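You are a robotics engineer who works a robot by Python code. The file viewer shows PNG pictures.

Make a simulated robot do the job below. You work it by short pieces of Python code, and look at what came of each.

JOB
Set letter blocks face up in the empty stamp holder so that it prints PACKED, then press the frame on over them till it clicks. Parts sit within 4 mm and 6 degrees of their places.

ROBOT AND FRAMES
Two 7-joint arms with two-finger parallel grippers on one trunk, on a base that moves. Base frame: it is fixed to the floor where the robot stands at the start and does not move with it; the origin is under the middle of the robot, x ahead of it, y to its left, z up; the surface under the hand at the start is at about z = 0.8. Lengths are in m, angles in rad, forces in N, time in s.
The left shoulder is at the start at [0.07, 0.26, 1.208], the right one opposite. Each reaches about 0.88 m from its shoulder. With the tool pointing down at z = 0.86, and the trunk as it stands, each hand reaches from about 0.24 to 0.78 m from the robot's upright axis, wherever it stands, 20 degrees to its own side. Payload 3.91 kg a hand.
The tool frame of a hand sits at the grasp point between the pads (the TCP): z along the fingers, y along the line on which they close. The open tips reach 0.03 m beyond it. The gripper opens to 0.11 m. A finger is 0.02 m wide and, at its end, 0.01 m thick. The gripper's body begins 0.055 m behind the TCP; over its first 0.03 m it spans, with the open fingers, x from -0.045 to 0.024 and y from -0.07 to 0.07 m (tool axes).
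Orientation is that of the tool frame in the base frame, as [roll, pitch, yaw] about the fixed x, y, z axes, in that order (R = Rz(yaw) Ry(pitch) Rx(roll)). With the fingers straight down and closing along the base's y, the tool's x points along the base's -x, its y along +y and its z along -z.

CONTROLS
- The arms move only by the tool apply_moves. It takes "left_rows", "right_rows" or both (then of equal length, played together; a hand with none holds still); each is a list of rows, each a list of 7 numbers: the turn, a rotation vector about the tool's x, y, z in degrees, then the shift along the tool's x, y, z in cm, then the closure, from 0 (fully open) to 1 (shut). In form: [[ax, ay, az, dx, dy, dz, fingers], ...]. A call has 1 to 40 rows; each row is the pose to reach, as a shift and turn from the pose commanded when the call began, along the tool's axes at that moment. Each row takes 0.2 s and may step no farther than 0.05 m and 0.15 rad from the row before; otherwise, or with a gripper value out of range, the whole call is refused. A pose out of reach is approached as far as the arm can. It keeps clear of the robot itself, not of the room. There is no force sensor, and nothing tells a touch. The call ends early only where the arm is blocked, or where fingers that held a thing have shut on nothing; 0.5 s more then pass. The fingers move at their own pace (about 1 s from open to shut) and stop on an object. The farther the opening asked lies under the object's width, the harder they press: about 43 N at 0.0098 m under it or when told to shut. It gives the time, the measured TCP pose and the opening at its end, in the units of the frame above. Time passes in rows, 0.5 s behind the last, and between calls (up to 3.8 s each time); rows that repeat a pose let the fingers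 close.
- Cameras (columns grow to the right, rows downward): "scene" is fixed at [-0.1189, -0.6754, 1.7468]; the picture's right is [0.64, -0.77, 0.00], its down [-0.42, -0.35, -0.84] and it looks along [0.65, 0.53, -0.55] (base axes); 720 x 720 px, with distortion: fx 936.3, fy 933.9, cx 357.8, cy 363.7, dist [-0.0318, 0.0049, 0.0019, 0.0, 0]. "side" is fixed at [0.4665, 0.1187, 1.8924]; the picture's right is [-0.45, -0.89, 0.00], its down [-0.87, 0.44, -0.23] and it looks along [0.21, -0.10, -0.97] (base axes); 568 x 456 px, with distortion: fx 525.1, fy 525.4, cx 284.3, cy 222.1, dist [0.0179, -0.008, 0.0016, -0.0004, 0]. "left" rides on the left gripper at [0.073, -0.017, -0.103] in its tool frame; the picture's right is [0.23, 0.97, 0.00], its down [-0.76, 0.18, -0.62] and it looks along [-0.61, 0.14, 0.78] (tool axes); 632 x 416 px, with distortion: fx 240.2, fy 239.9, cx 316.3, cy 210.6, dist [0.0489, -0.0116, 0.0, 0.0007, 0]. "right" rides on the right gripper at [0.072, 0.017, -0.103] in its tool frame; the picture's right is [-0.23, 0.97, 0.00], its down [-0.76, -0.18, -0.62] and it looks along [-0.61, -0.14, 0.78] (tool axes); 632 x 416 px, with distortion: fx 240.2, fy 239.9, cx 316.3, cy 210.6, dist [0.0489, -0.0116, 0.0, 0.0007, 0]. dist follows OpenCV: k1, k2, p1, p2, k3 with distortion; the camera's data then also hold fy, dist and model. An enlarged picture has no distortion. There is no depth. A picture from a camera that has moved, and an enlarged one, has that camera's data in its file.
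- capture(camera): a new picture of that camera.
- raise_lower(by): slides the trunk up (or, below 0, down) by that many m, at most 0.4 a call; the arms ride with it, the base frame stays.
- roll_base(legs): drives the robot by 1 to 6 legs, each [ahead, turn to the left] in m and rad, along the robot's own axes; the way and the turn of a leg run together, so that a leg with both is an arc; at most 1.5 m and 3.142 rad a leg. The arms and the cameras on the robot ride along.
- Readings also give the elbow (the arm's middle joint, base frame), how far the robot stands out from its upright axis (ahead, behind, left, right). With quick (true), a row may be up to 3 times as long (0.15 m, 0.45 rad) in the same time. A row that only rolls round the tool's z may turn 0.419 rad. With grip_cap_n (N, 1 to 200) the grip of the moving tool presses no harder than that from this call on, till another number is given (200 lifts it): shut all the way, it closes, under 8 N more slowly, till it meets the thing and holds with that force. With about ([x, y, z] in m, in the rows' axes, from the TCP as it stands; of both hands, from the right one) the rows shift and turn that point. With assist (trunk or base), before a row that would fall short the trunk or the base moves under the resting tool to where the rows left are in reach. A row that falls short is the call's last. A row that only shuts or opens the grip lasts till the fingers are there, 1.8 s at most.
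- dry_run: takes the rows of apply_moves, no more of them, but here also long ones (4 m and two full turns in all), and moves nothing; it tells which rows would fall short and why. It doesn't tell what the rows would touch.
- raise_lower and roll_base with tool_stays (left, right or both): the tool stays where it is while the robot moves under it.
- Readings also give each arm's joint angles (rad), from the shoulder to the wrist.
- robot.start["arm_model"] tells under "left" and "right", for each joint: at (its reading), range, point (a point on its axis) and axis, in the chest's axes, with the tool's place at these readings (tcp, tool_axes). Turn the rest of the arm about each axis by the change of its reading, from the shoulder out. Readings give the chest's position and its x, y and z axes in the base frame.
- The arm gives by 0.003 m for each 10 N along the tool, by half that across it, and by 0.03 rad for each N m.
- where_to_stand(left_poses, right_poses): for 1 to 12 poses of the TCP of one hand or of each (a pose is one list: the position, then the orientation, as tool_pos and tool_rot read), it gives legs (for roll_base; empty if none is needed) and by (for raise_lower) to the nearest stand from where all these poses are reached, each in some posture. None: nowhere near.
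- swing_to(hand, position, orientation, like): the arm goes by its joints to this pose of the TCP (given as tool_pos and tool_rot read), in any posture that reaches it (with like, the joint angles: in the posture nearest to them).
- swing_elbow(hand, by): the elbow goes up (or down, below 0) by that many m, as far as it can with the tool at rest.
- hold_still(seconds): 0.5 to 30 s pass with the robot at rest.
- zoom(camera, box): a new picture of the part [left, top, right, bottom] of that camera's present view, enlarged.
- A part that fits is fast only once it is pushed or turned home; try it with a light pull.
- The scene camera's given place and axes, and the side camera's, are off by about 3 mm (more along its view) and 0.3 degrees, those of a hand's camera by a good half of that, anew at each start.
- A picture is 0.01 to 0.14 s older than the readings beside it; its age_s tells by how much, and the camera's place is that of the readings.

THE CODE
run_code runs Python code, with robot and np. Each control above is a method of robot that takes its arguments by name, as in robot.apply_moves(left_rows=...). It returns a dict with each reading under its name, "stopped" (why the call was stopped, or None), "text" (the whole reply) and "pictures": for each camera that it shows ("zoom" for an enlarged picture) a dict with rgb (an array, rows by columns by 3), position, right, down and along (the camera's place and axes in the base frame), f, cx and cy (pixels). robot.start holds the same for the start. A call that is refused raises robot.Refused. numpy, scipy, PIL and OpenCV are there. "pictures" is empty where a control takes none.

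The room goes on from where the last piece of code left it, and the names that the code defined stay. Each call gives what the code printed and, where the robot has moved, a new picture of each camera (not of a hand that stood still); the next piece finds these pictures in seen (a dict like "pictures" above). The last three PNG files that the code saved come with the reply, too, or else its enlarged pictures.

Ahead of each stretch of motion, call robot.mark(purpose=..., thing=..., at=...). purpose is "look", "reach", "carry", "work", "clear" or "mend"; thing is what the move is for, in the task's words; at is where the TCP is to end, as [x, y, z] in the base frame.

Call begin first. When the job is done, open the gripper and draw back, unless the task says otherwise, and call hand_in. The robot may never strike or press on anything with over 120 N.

Request:
begin()

```text
The code runs in /workdir/runs/start0.
t: 0.0
left_tool_pos: [0.5573, 0.3037, 1.2882]
left_tool_rot: [-3.14, 0.001, -3.141]
left_gripper_width: 0.1101
left_joint angles: [2.534, 0.225, -2.56, 1.189, -1.459, 1.082, 2.096]
left_elbow: [0.3054, 0.3297, 1.5005]
right_tool_pos: [0.4237, -0.1716, 1.2091]
right_tool_rot: [3.141, -0.001, -3.141]
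right_gripper_width: 0.1099
right_joint angles: [2.834, 0.192, -2.548, 2.054, -0.515, 0.862, -3.011]
right_elbow: [0.2094, -0.317, 1.556]
trunk travel left (down, up): [-0.718, 0.222]
robot x, y, heading: [0.0012, -0.0012, -0.001]
stands out: [0.609, 0.284, 0.407, 0.386]
chest position: [-0.0001, 0.001, 1.2076]
chest axes: [[1.0, 0.0, -0.0002], [0.0, 1.0, 0.0], [0.0002, 0.0, 1.0]]
at 0 s; pictures: scene, right, left, side
```

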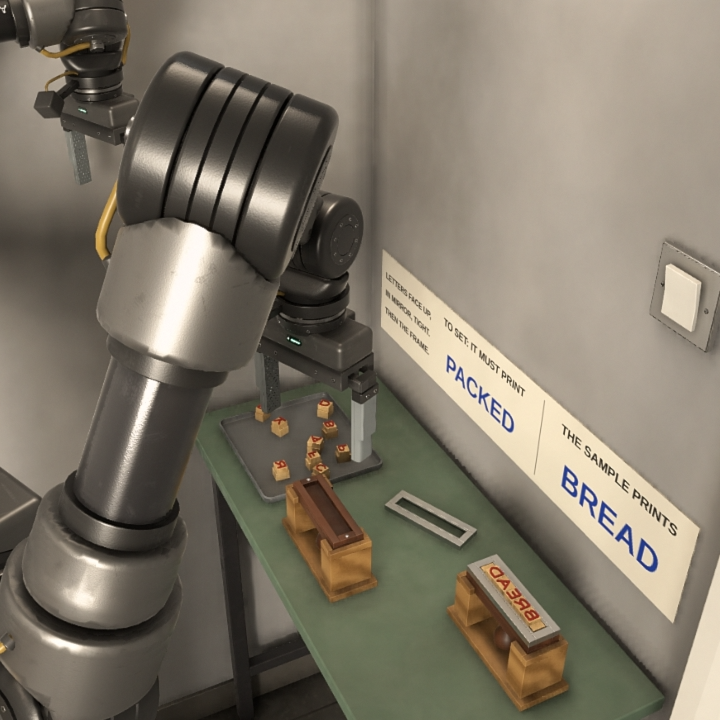

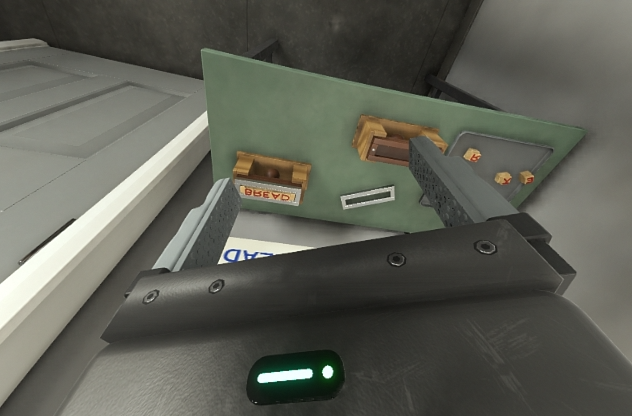

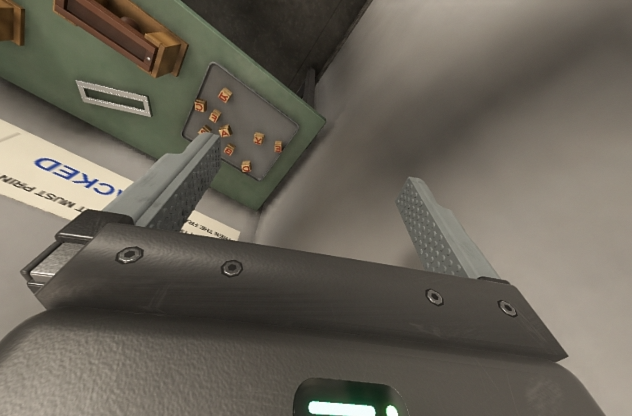

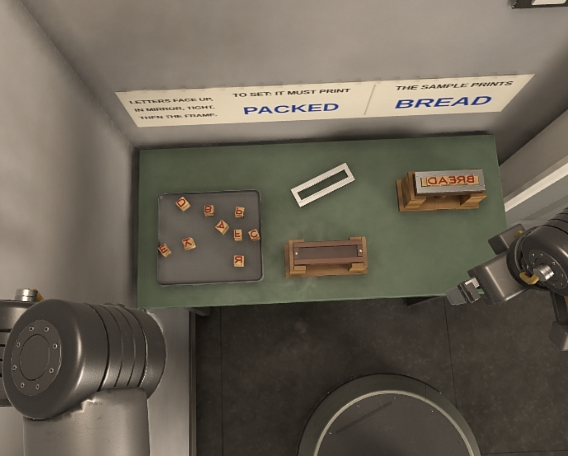

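```python
from PIL import Image
import cv2, json
print(robot.start.keys())
for k,v in robot.start['pictures'].items():
    print(k,{a:b for a,b in v.items() if a!='rgb'})
print(robot.start['arm_model'])
def Z(cam,box,name):
    r=robot.zoom(camera=cam,box=box)
    p=r['pictures']['zoom']
    Image.fromarray(p['rgb']).save(name+'.png')
    print(name,p['rgb'].shape,{a:b for a,b in p.items() if a!='rgb'})
    return p
z1=Z('side',[150,180,270,300],'z1')
z2=Z('side',[275,155,385,285],'z2')
z3=Z('side',[390,145,495,235],'z3')
```

```text
dict_keys(['stopped', 'text', 't', 'left_tool_pos', 'left_tool_rot', 'left_gripper_width', 'left_joint angles', 'left_elbow', 'right_tool_pos', 'right_tool_rot', 'right_gripper_width', 'right_joint angles', 'right_elbow', 'trunk travel left (down, up)', 'robot x, y, heading', 'stands out', 'chest position', 'chest axes', 'pictures', 'arm_model'])
scene {'position': array([-0.1189, -0.6754,  1.7468]), 'right': array([ 0.6362, -0.7716,  0.    ]), 'down': array([-0.4223, -0.3481, -0.837 ]), 'along': array([ 0.6458,  0.5324, -0.5473]), 'f': 936.3, 'cx': 357.8, 'cy': 363.7, 'fy': 933.9, 'dist': array([-0.0318,  0.0049,  0.0019,  0.    ,  0.    ]), 'model': 'radial', 'age_s': 0.092}
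right {'position': array([ 0.3527, -0.1542,  1.313 ]), 'right': array([2.288e-01, 9.735e-01, 8.000e-04]), 'down': array([ 0.7599, -0.1791,  0.6249]), 'along': array([ 0.6086, -0.1423, -0.7807]), 'f': 240.2, 'cx': 316.3, 'cy': 210.6, 'fy': 239.9, 'dist': array([ 0.0489, -0.0116,  0.    ,  0.0007,  0.    ]), 'model': 'radial', 'age_s': 0.079}
left {'position': array([0.4847, 0.2877, 1.3913]), 'right': array([-0.2284,  0.9736, -0.0011]), 'down': array([0.7615, 0.1794, 0.6228]), 'along': array([ 0.6065,  0.1414, -0.7825]), 'f': 240.2, 'cx': 316.3, 'cy': 210.6, 'fy': 239.9, 'dist': array([ 0.0489, -0.0116,  0.    ,  0.0007,  0.    ]), 'model': 'radial', 'age_s': 0.061}
side {'position': array([0.4665, 0.1187, 1.8924]), 'right': array([-0.4516, -0.8922,  0.    ]), 'down': array([-0.8682,  0.4395, -0.2304]), 'along': array([ 0.2056, -0.1041, -0.9731]), 'f': 525.1, 'cx': 284.3, 'cy': 222.1, 'fy': 525.4, 'dist': array([ 0.0179, -0.008 ,  0.0016, -0.0004,  0.    ]), 'model': 'radial', 'age_s': 0.086}
{'left': {'at': [2.53422, 0.2248, -2.56005, 1.18874, -1.45997, 1.08228, 2.09597], 'range': [[-1.15192, 2.96706], [-0.40143, 2.56563], [-2.56563, 2.56563], [0.03491, 2.51327], [-1.46608, 1.46608], [-2.00713, 2.00713], [-3.00197, 3.00197]], 'point': [[0.0698, 0.1878, 0.0001], [0.0698, 0.2601, 0.0001], [0.133, 0.2854, 0.091], [0.3037, 0.3279, 0.2914], [0.522, 0.2444, 0.307], [0.5563, 0.3037, 0.2706], [0.5564, 0.3036, 0.2156]], 'axis': [[0.0, -1.0, 0.0], [-0.8212, 0.0, 0.5706], [-0.5563, -0.2229, -0.8005], [0.3448, 0.8146, -0.4664], [-0.2343, -0.4065, -0.8831], [-0.8652, 0.5014, -0.0012], [-0.0011, 0.0005, 1.0]], 'slides': [False, False, False, False, False, False, False], 'tcp': [0.5565, 0.3036, 0.0806], 'tool_axes': [[-1.0, 0.0001, -0.0011], [0.0001, 1.0, -0.0005], [0.0011, -0.0005, -1.0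]]}, 'right': {'at': [2.83372, 0.19286, -2.5487, 2.05338, -0.51505, 0.86132, -3.00999], 'range': [[-1.15192, 2.96706], [-0.40143, 2.56563], [-2.56563, 2.56563], [0.03491, 2.51327], [-1.46608, 1.46608], [-2.00713, 2.00713], [-3.00197, 3.00197]], 'point': [[0.0698, -0.1878, 0.0001], [0.0698, -0.2602, 0.0001], [0.1036, -0.2819, 0.1063], [0.2078, -0.3157, 0.3494], [0.365, -0.1797, 0.2415], [0.4233, -0.172, 0.191], [0.4234, -0.172, 0.136]], 'axis': [[0.0, -1.0, 0.0], [0.953, 0.0, -0.303], [0.2973, -0.1916, 0.9353], [-0.4843, 0.814, 0.3207], [0.6453, 0.0848, 0.7592], [-0.1305, 0.9914, 0.0002], [0.0008, 0.0003, -1.0]], 'slides': [False, False, False, False, False, False, False], 'tcp': [0.4235, -0.1719, 0.001], 'tool_axes': [[-1.0, 0.0007, -0.0008], [0.0007, 1.0, 0.0003], [0.0008, 0.0003, -1.0]]}}
z1 (453, 568, 3) {'position': array([0.4665, 0.1187, 1.8924]), 'right': array([-0.4516, -0.8922,  0.    ]), 'down': array([-0.8682,  0.4395, -0.2304]), 'along': array([ 0.2056, -0.1041, -0.9731]), 'f': 1985.0, 'cx': 564.5, 'cy': 158.9, 'age_s': 0.086}
z2 (453, 568, 3) {'position': array([0.4665, 0.1187, 1.8924]), 'right': array([-0.4516, -0.8922,  0.    ]), 'down': array([-0.8682,  0.4395, -0.2304]), 'along': array([ 0.2056, -0.1041, -0.9731]), 'f': 1831.6, 'cx': 124.5, 'cy': 234.0, 'age_s': 0.086}
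z3 (453, 568, 3) {'position': array([0.4665, 0.1187, 1.8924]), 'right': array([-0.4516, -0.8922,  0.    ]), 'down': array([-0.8682,  0.4395, -0.2304]), 'along': array([ 0.2056, -0.1041, -0.9731]), 'f': 2646.8, 'cx': -512.2, 'cy': 388.3, 'age_s': 0.086}
at 0 s; pictures: z1.png, z2.png, z3.png
```

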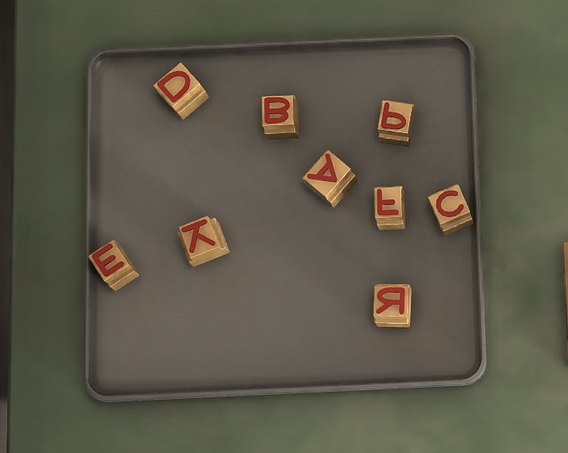

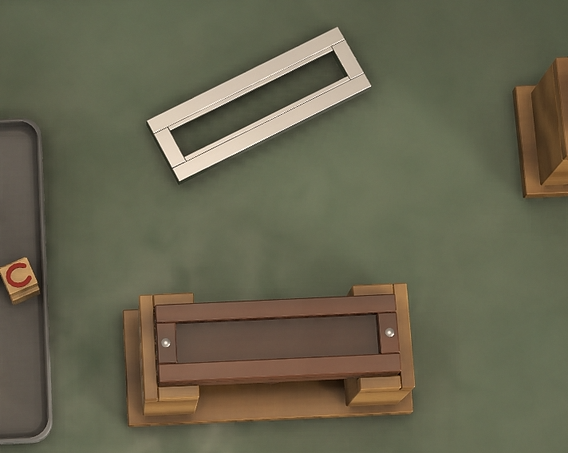

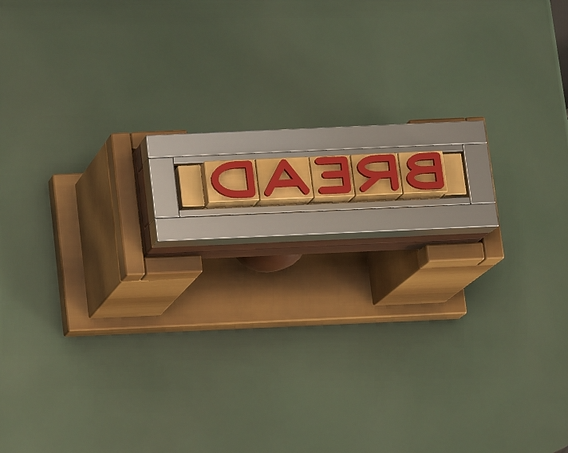

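```python
z4=Z('scene',[240,385,370,515],'z4')
z5=Z('scene',[270,465,400,605],'z5')
z6=Z('scene',[370,465,490,565],'z6')
```

```text
z4 (720, 720, 3) {'position': array([-0.1189, -0.6754,  1.7468]), 'right': array([ 0.6362, -0.7716,  0.    ]), 'down': array([-0.4223, -0.3481, -0.837 ]), 'along': array([ 0.6458,  0.5324, -0.5473]), 'f': 5168.8, 'cx': 651.7, 'cy': -117.7, 'age_s': 0.092}
z5 (720, 720, 3) {'position': array([-0.1189, -0.6754,  1.7468]), 'right': array([ 0.6362, -0.7716,  0.    ]), 'down': array([-0.4223, -0.3481, -0.837 ]), 'along': array([ 0.6458,  0.5324, -0.5473]), 'f': 4796.8, 'cx': 476.7, 'cy': -520.5, 'age_s': 0.092}
z6 (720, 720, 3) {'position': array([-0.1189, -0.6754,  1.7468]), 'right': array([ 0.6362, -0.7716,  0.    ]), 'down': array([-0.4223, -0.3481, -0.837 ]), 'along': array([ 0.6458,  0.5324, -0.5473]), 'f': 5611.1, 'cx': -73.1, 'cy': -549.7, 'age_s': 0.092}
at 0 s; pictures: z4.png, z5.png, z6.png
```

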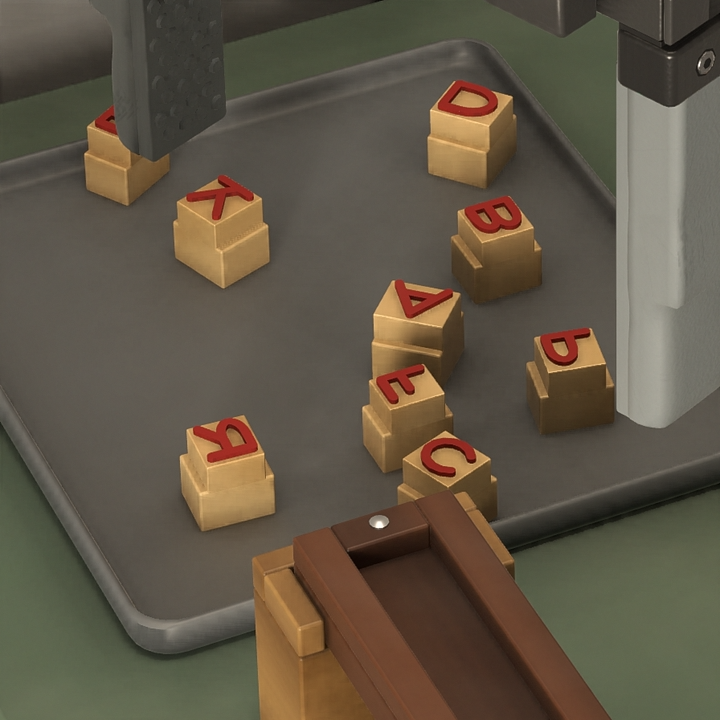

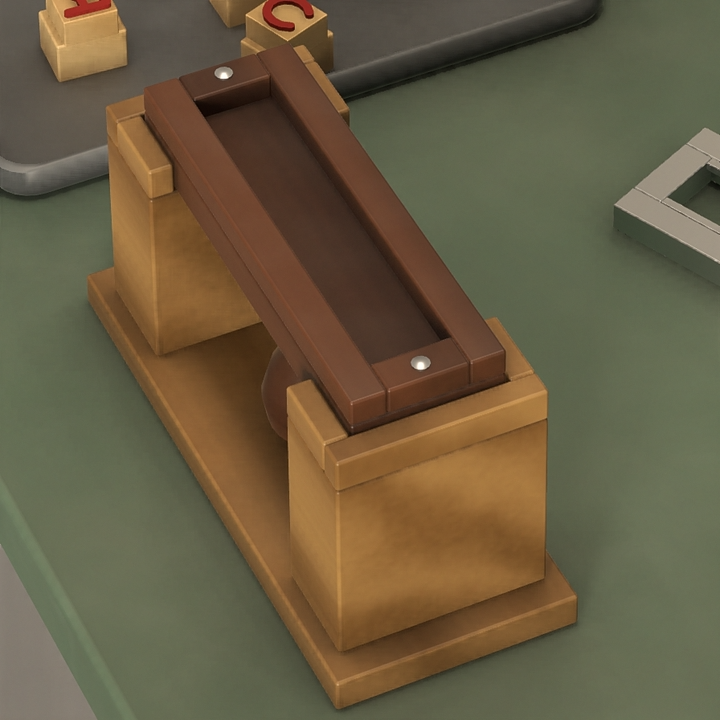

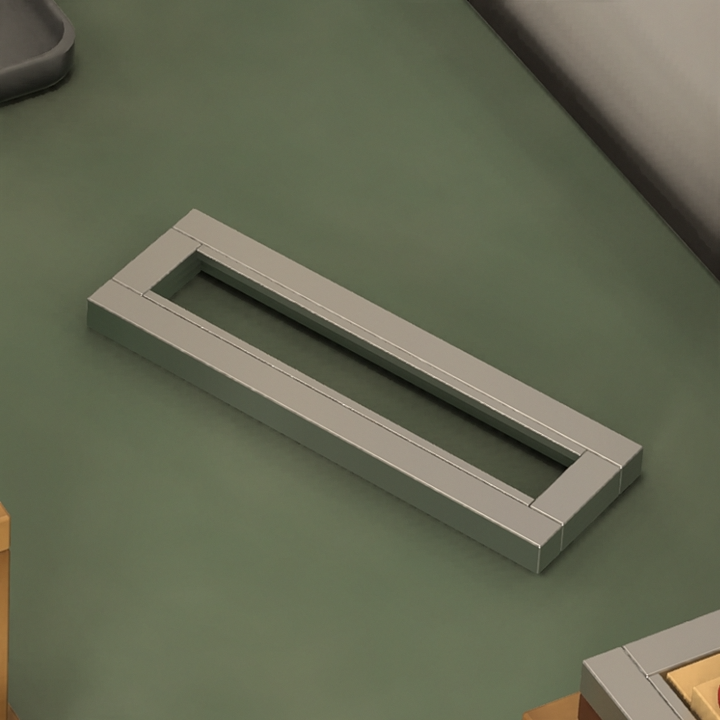

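```python
z7=Z('scene',[445,540,580,715],'z7')
z8=Z('side',[195,190,270,250],'z8')
z9=Z('side',[150,190,225,265],'z9')
```

```text
z7 (720, 720, 3) {'position': array([-0.1189, -0.6754,  1.7468]), 'right': array([ 0.6362, -0.7716,  0.    ]), 'down': array([-0.4223, -0.3481, -0.837 ]), 'along': array([ 0.6458,  0.5324, -0.5473]), 'f': 3815.4, 'cx': -272.6, 'cy': -720.4, 'age_s': 0.092}
z8 (453, 568, 3) {'position': array([0.4665, 0.1187, 1.8924]), 'right': array([-0.4516, -0.8922,  0.    ]), 'down': array([-0.8682,  0.4395, -0.2304]), 'along': array([ 0.2056, -0.1041, -0.9731]), 'f': 3964.7, 'cx': 674.9, 'cy': 242.3, 'age_s': 0.086}
z9 (453, 568, 3) {'position': array([0.4665, 0.1187, 1.8924]), 'right': array([-0.4516, -0.8922,  0.    ]), 'down': array([-0.8682,  0.4395, -0.2304]), 'along': array([ 0.2056, -0.1041, -0.9731]), 'f': 3176.1, 'cx': 868.7, 'cy': 194.1, 'age_s': 0.086}
at 0 s; pictures: z7.png, z8.png, z9.png
```

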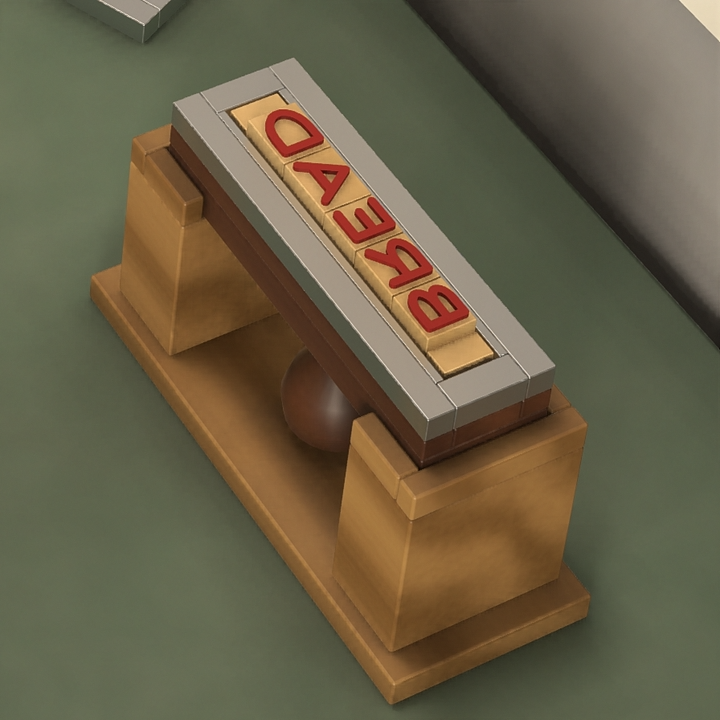

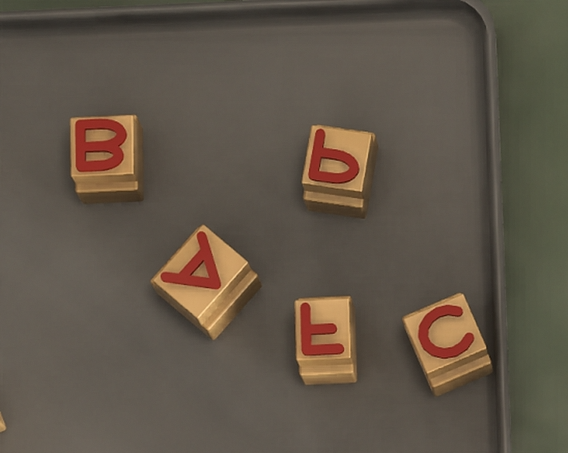

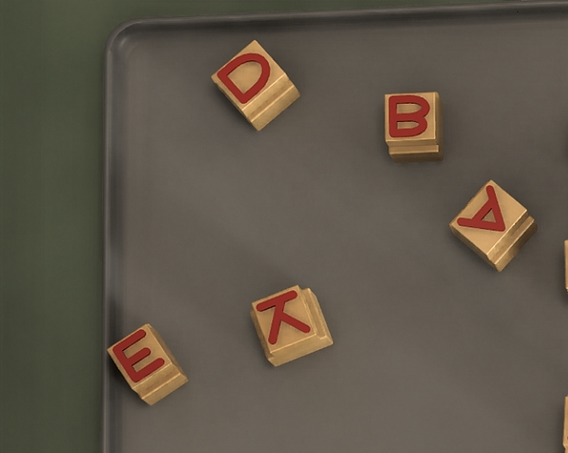

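```python
from scipy.spatial.transform import Rotation as Rot
from scipy.optimize import least_squares
np.set_printoptions(precision=4,suppress=True,linewidth=160)
def camR(p):
    M=np.array([p['right'],p['down'],p['along']],float).T
    u,s,vt=np.linalg.svd(M); return u@vt
def Kof(p): return np.array([[p['f'],0,p['cx']],[0,p.get('fy',p['f']),p['cy']],[0,0,1.]])
def proj(p,X):
    X=np.atleast_2d(np.asarray(X,float)); c=(X-p['position'])@camR(p)
    x=c[:,0]/c[:,2]; y=c[:,1]/c[:,2]
    if 'dist' in p:
        k1,k2,p1,p2,k3=p['dist']; r2=x*x+y*y; s=1+k1*r2+k2*r2**2+k3*r2**3
        x,y=x*s+2*p1*x*y+p2*(r2+2*x*x), y*s+p1*(r2+2*y*y)+2*p2*x*y
    return np.stack([p['f']*x+p['cx'],p.get('fy',p['f'])*y+p['cy']],1)
def ray(p,uv):
    if 'dist' in p:
        xy=cv2.undistortPointsIter(np.array([[uv]],float),Kof(p),np.array(p['dist']),None,None,(3,50,1e-9))[0,0]
    else: xy=[(uv[0]-p['cx'])/p['f'],(uv[1]-p['cy'])/p.get('fy',p['f'])]
    d=camR(p)@np.array([xy[0],xy[1],1]); return np.array(p['position'],float),d/np.linalg.norm(d)
def onz(p,uv,z):
    o,d=ray(p,uv); return o+d*(z-o[2])/d[2]
def tri(*obs):
    A=np.zeros((3,3));b=np.zeros(3);rs=[]
    for p,uv in obs:
        o,d=ray(p,uv);M=np.eye(3)-np.outer(d,d);A+=M;b+=M@o;rs.append((o,M))
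    X=np.linalg.solve(A,b); return X,np.array([np.linalg.norm(M@(X-o)) for o,M in rs])
S0=robot.start['pictures']
print('studL',tri((z2,(166,342)),(z5,(223,73))))
print('studR',tri((z2,(389,332)),(z5,(421,363))))
for a,b in [((147,121),(194,208)),((338,27),(642,447)),((371,83),(540,546)),((180,179),(88,300))]:
    print('frame',tri((z2,a),(z6,b)))
print('P',tri((z8,(340,157)),(z4,(567,350))))
print('A',tri((z8,(200,272)),(z4,(417,302))))
print('C',tri((z8,(445,333)),(z4,(447,457))))
print('D',tri((z9,(247,74)),(z4,(472,103))))
print('K',tri((z9,(284,318)),(z4,(219,199))))
for uv in [(139,150),(137,307),(496,134)]: print(onz(S0['side'],uv,0.8))
a=Z('left',[170,50,330,200],'a'); b=Z('left',[40,0,200,125],'b'); c=Z('right',[330,105,470,220],'c')
L0a,L0b,R0a=a,b,c
```

```text
studL (array([0.6129, 0.0187, 0.8952]), array([0.0009, 0.0009]))
studR (array([ 0.5624, -0.0942,  0.8933]), array([0.0009, 0.0009]))
frame (array([ 0.7526, -0.042 ,  0.8155]), array([0.0016, 0.0016]))
frame (array([ 0.7535, -0.1758,  0.8138]), array([0.0014, 0.0014]))
frame (array([ 0.7116, -0.1761,  0.8136]), array([0.0005, 0.0005]))
frame (array([ 0.7101, -0.0426,  0.815 ]), array([0.0006, 0.0006]))
P (array([0.7538, 0.0764, 0.8353]), array([0.001, 0.001]))
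A (array([0.7425, 0.1242, 0.8353]), array([0.0018, 0.0018]))
C (array([0.6968, 0.0721, 0.8347]), array([0.0015, 0.0015]))
D (array([0.8264, 0.1767, 0.835 ]), array([0.0019, 0.0019]))
K (array([0.7418, 0.201 , 0.8363]), array([0.0014, 0.0014]))
[0.988 0.214 0.8  ]
[0.6743 0.3526 0.8   ]
[ 0.6645 -0.5087  0.8   ]
a (415, 632, 3) {'position': array([0.4847, 0.2877, 1.3913]), 'right': array([-0.2284,  0.9736, -0.0011]), 'down': array([0.7615, 0.1794, 0.6228]), 'along': array([ 0.6065,  0.1414, -0.7825]), 'f': 676.4, 'cx': 499.5, 'cy': 444.3, 'age_s': 0.061}
b (415, 632, 3) {'position': array([0.4847, 0.2877, 1.3913]), 'right': array([-0.2284,  0.9736, -0.0011]), 'down': array([0.7615, 0.1794, 0.6228]), 'along': array([ 0.6065,  0.1414, -0.7825]), 'f': 819.9, 'cx': 960.5, 'cy': 695.3, 'age_s': 0.061}
c (415, 632, 3) {'position': array([ 0.3527, -0.1542,  1.313 ]), 'right': array([0.2288, 0.9735, 0.0008]), 'down': array([ 0.7599, -0.1791,  0.6249]), 'along': array([ 0.6086, -0.1423, -0.7807]), 'f': 872.8, 'cx': 17.3, 'cy': 380.6, 'age_s': 0.079}
at 0 s; pictures: a.png, b.png, c.png
```

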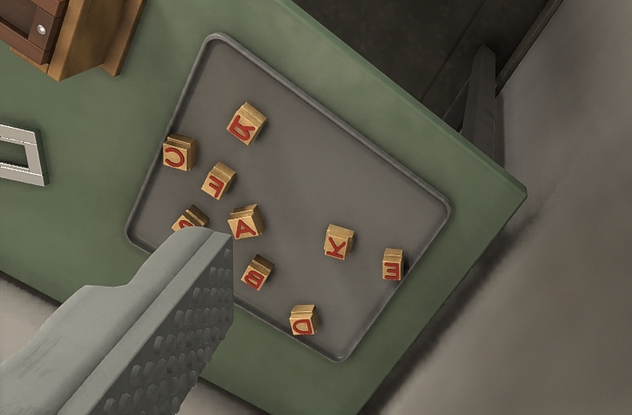

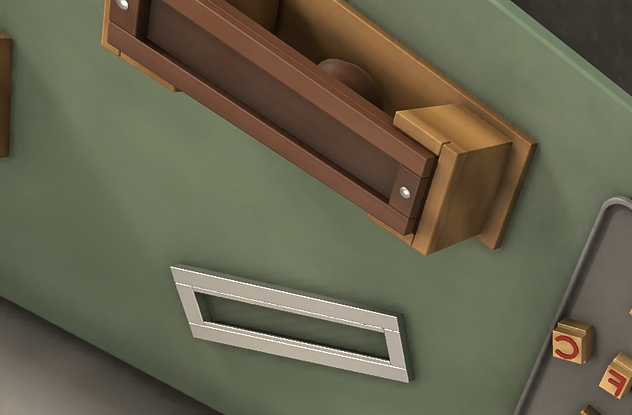

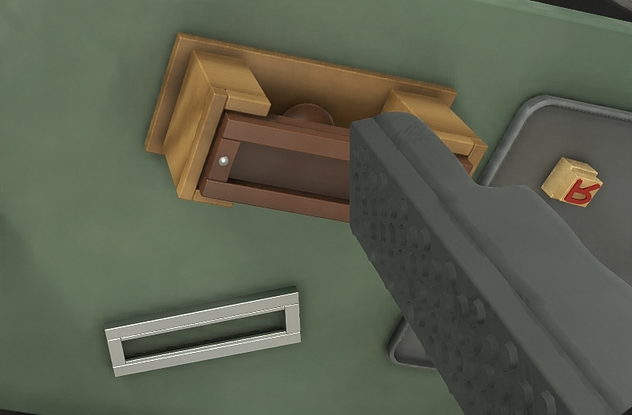

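```python
SZ={'side':(568,456),'scene':(720,720),'left':(632,416),'right':(632,416)}
def zoom_at(cam,X,mag=6,full=None):
    if full is None: full=robot.capture(camera=cam)['pictures'][cam]
    u,v=proj(full,X)[0]; W,H=SZ[cam]; w,h=W/mag,H/mag
    l=int(round(min(max(u-w/2,0),W-w))); t=int(round(min(max(v-h/2,0),H-h)))
    r=robot.zoom(camera=cam,box=[l,t,min(W,l+int(round(w))),min(H,t+int(round(h)))])
    p=r['pictures']['zoom']; p['cam']=cam
    return p
def save(p,name,s=1):
    im=Image.fromarray(p['rgb'] if isinstance(p,dict) else p)
    if s!=1: im=im.resize((int(im.width*s),int(im.height*s)),Image.BICUBIC)
    im.save(name+'.png')
P0={}
hc=[0.5877,-0.0378,0.894]; fc=[0.732,-0.109,0.814]
sc=tri((z3,(315,178)),(z7,(362,222)))[0]; print(sc)
for cam in SZ:
    for nm,X in [('holder',hc),('frame',fc),('sample',sc),('b1',[0.73,0.1,0.83]),('b2',[0.78,0.21,0.83])]:
        if cam=='left' and nm=='sample': continue
        if cam=='right' and nm=='b1': continue
        P0[cam,nm]=zoom_at(cam,X,6 if not(cam=='left' and nm=='holder') else 5,S0[cam])
save(P0['side','holder'],'a',2);save(P0['side','frame'],'b',2);save(P0['side','sample'],'c',2)
```

```text
[ 0.6066 -0.3172  0.8995]
at 0 s; pictures: a.png, b.png, c.png
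```

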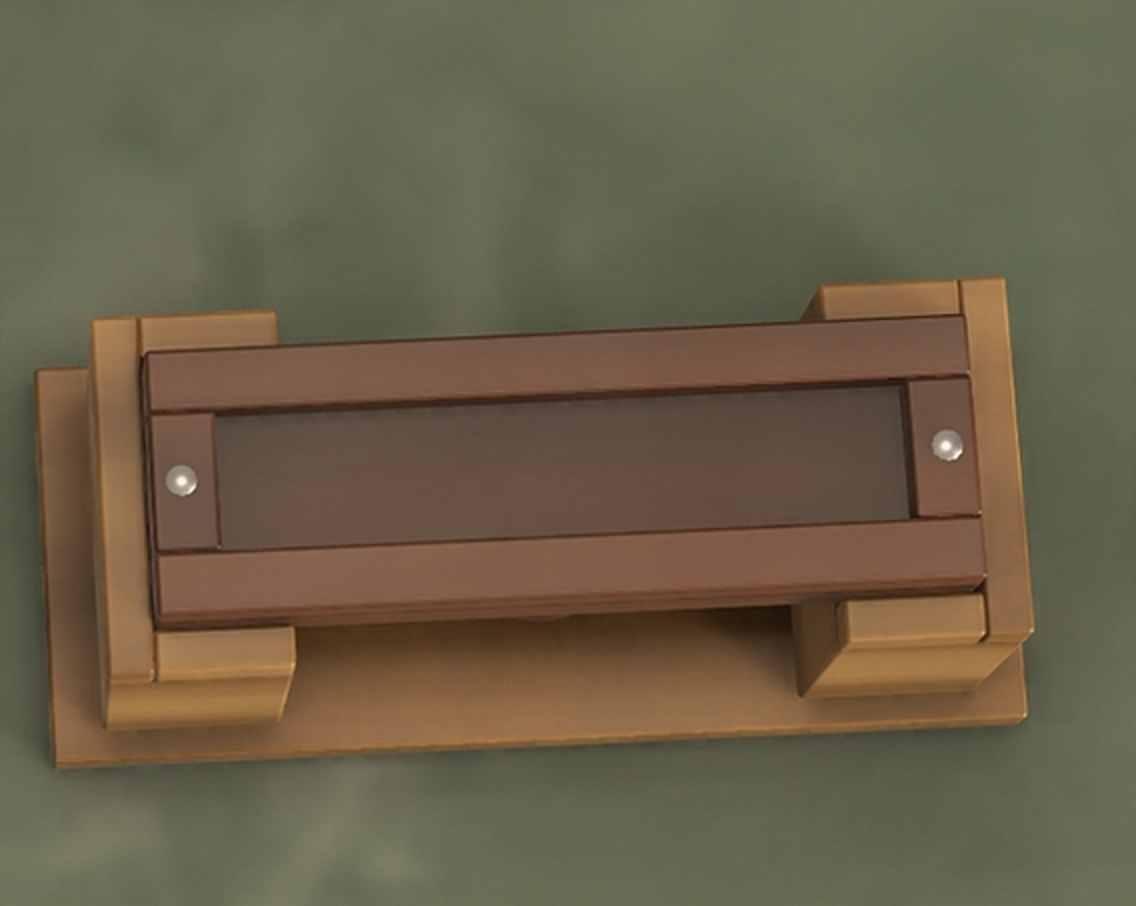

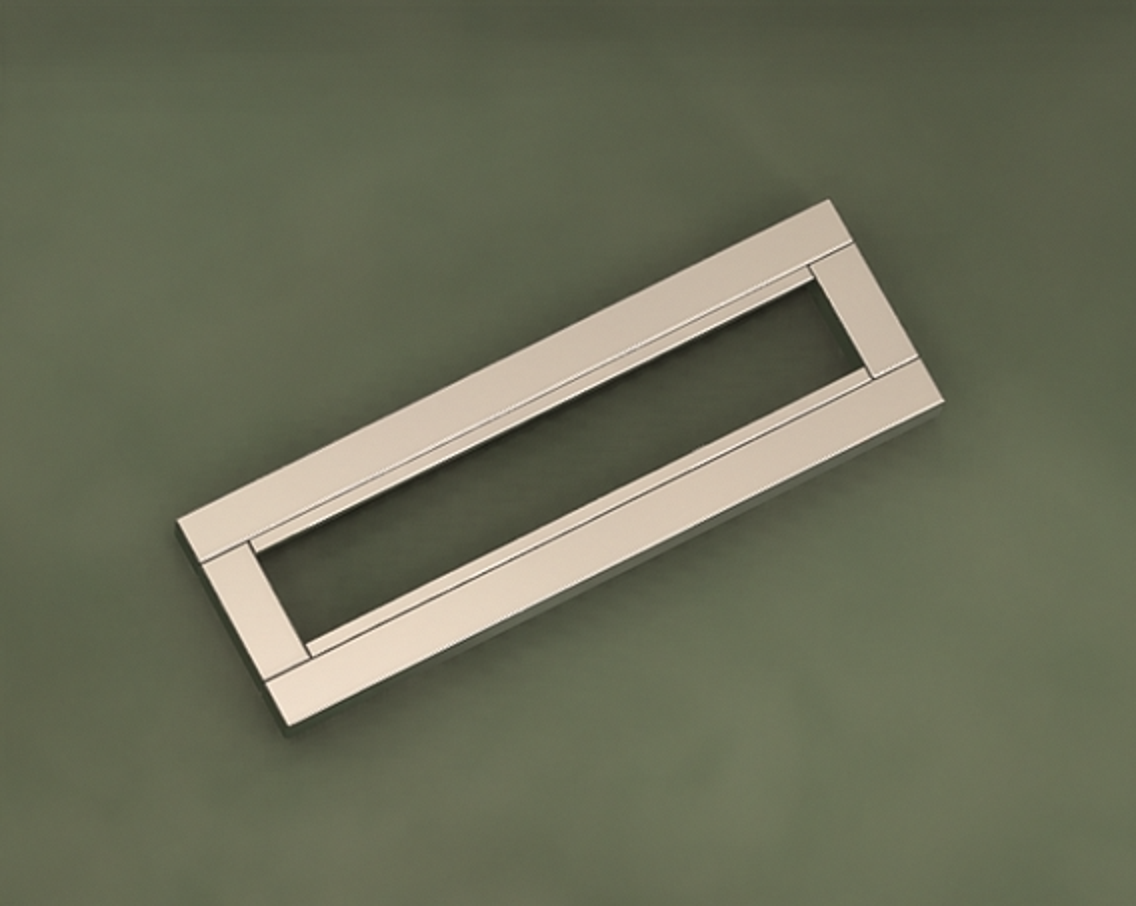

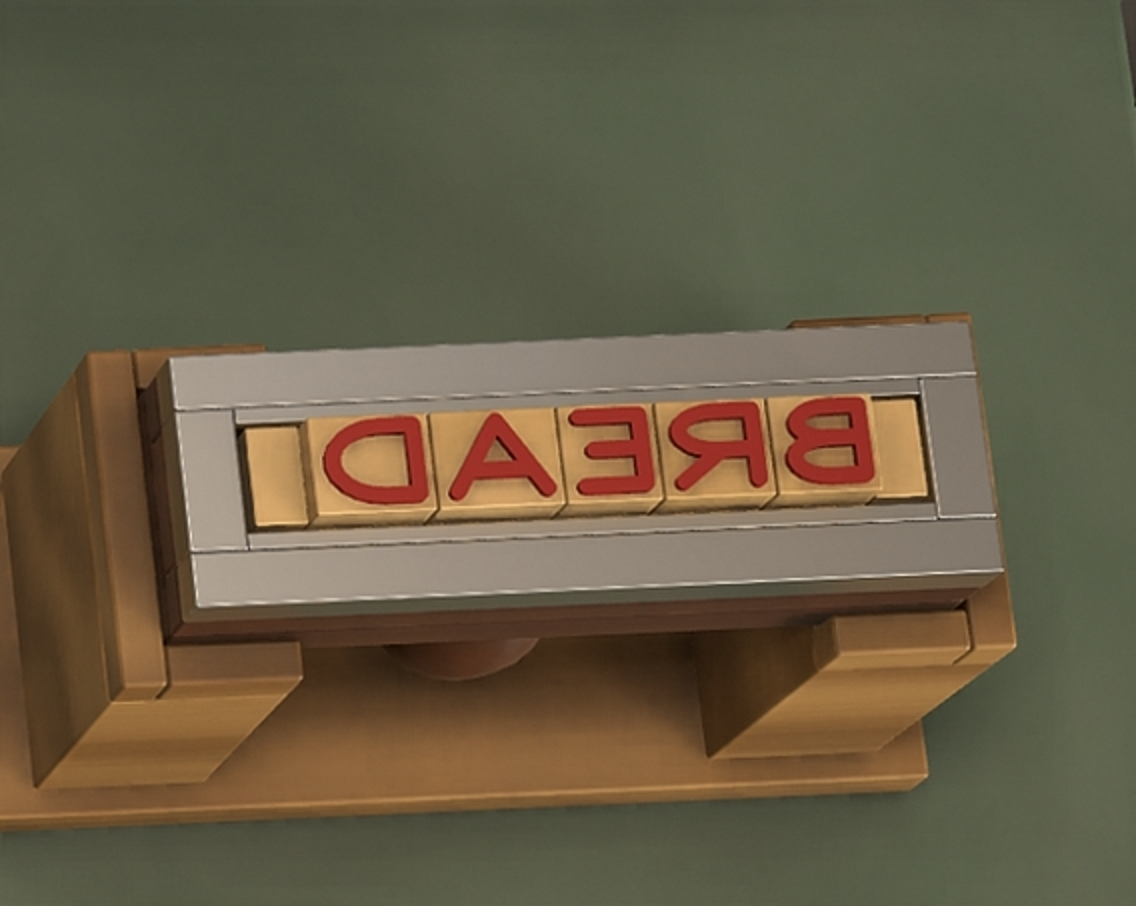

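```python
save(P0['side','b1'],'a',2);save(P0['side','b2'],'b',2);save(P0['scene','b1'],'c',1.5)
```

```text
at 0 s; pictures: a.png, b.png, c.png
```

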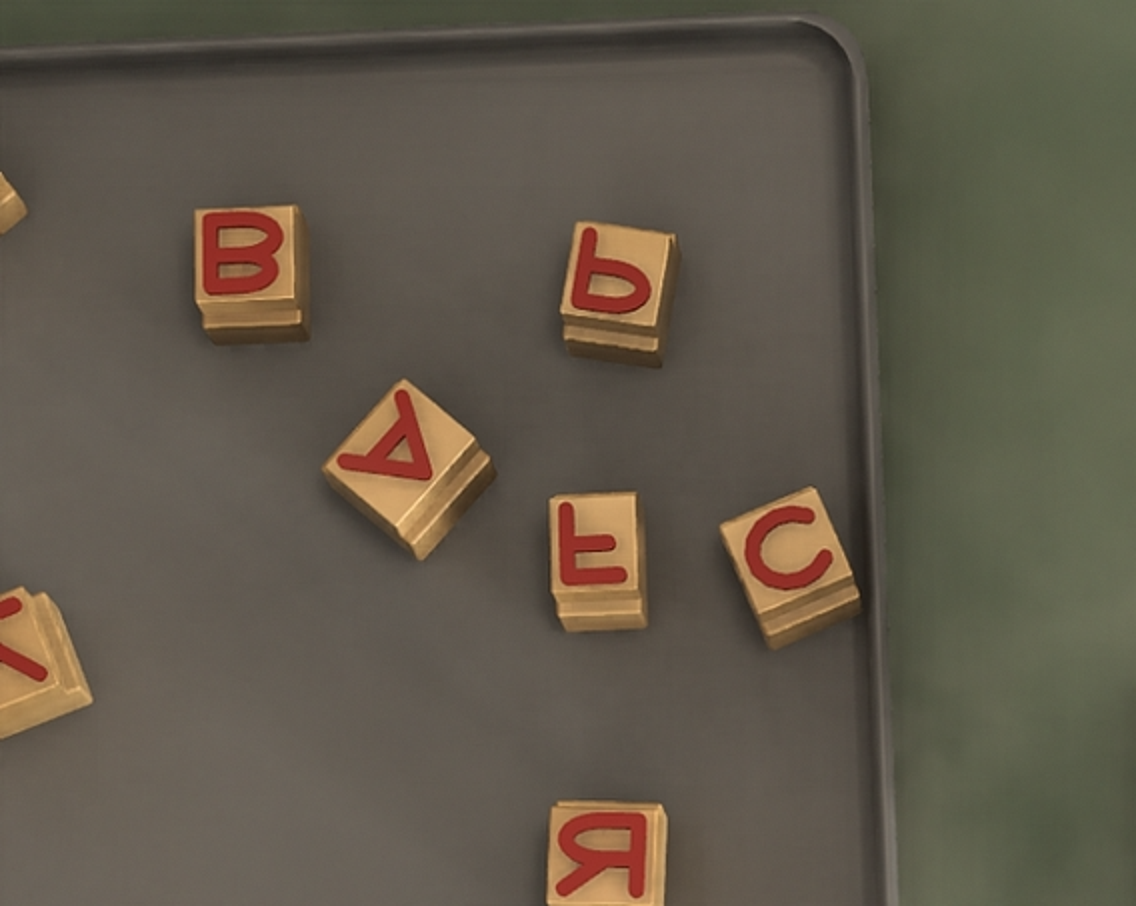

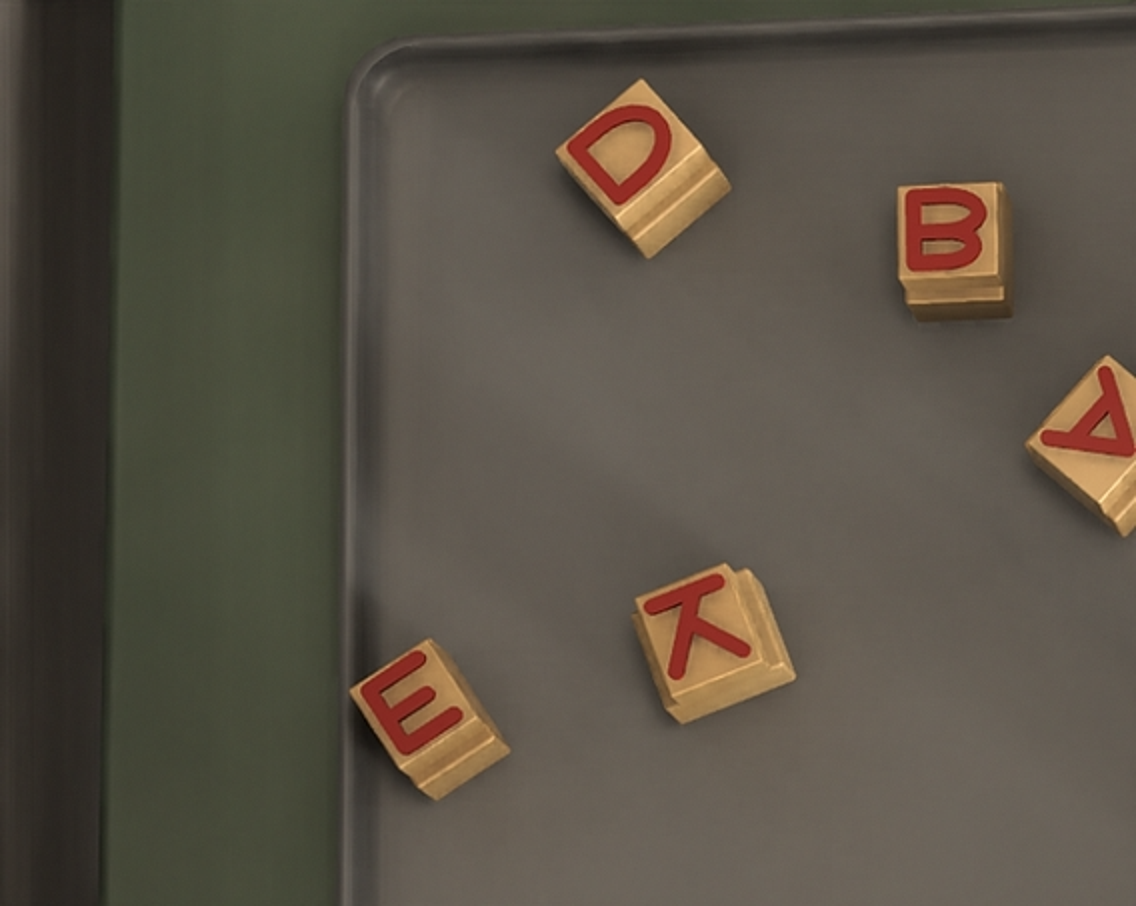

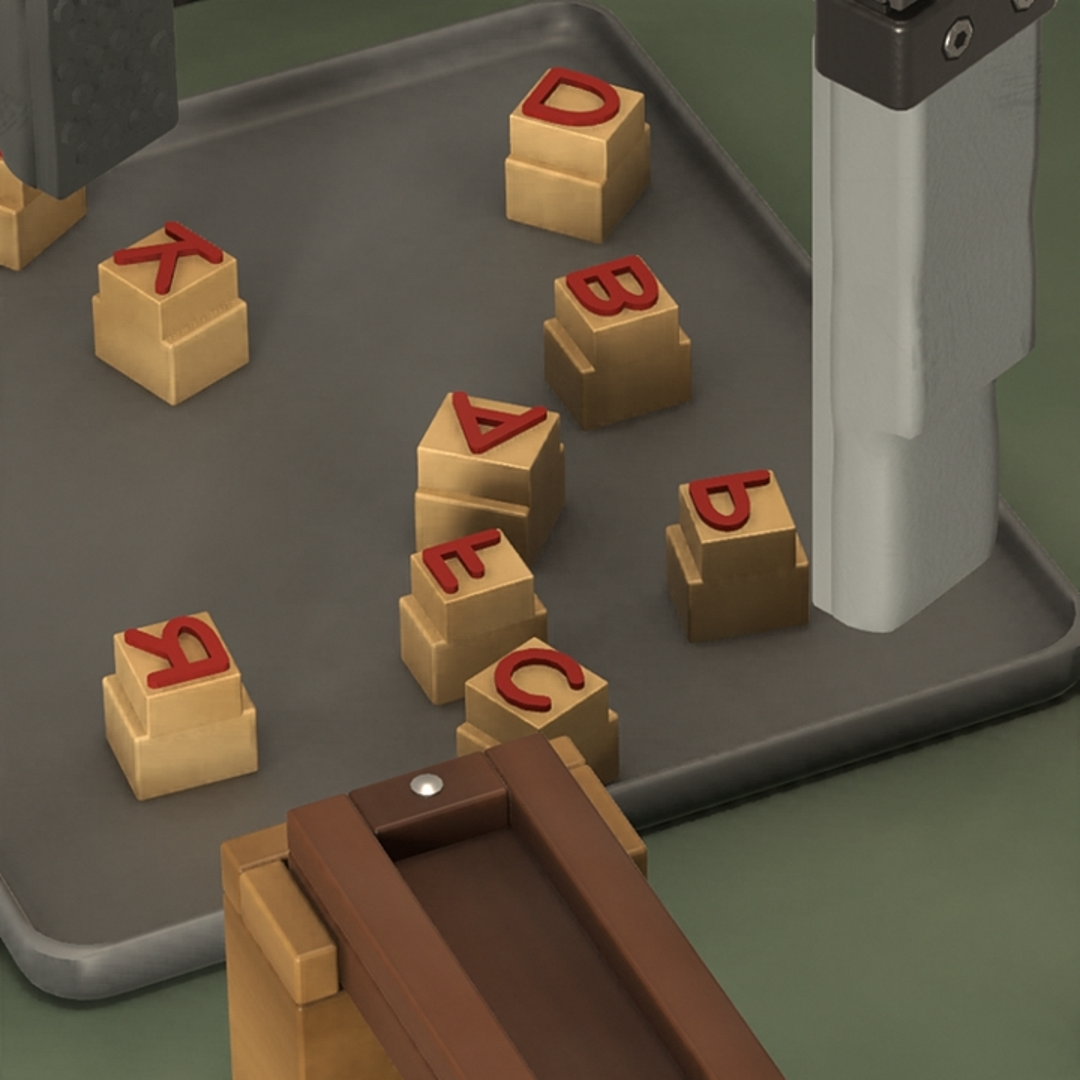

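```python
save(P0['left','b1'],'a',2);save(P0['left','b2'],'b',2);save(P0['right','b2'],'c',2)
```

```text
at 0 s; pictures: a.png, b.png, c.png
```

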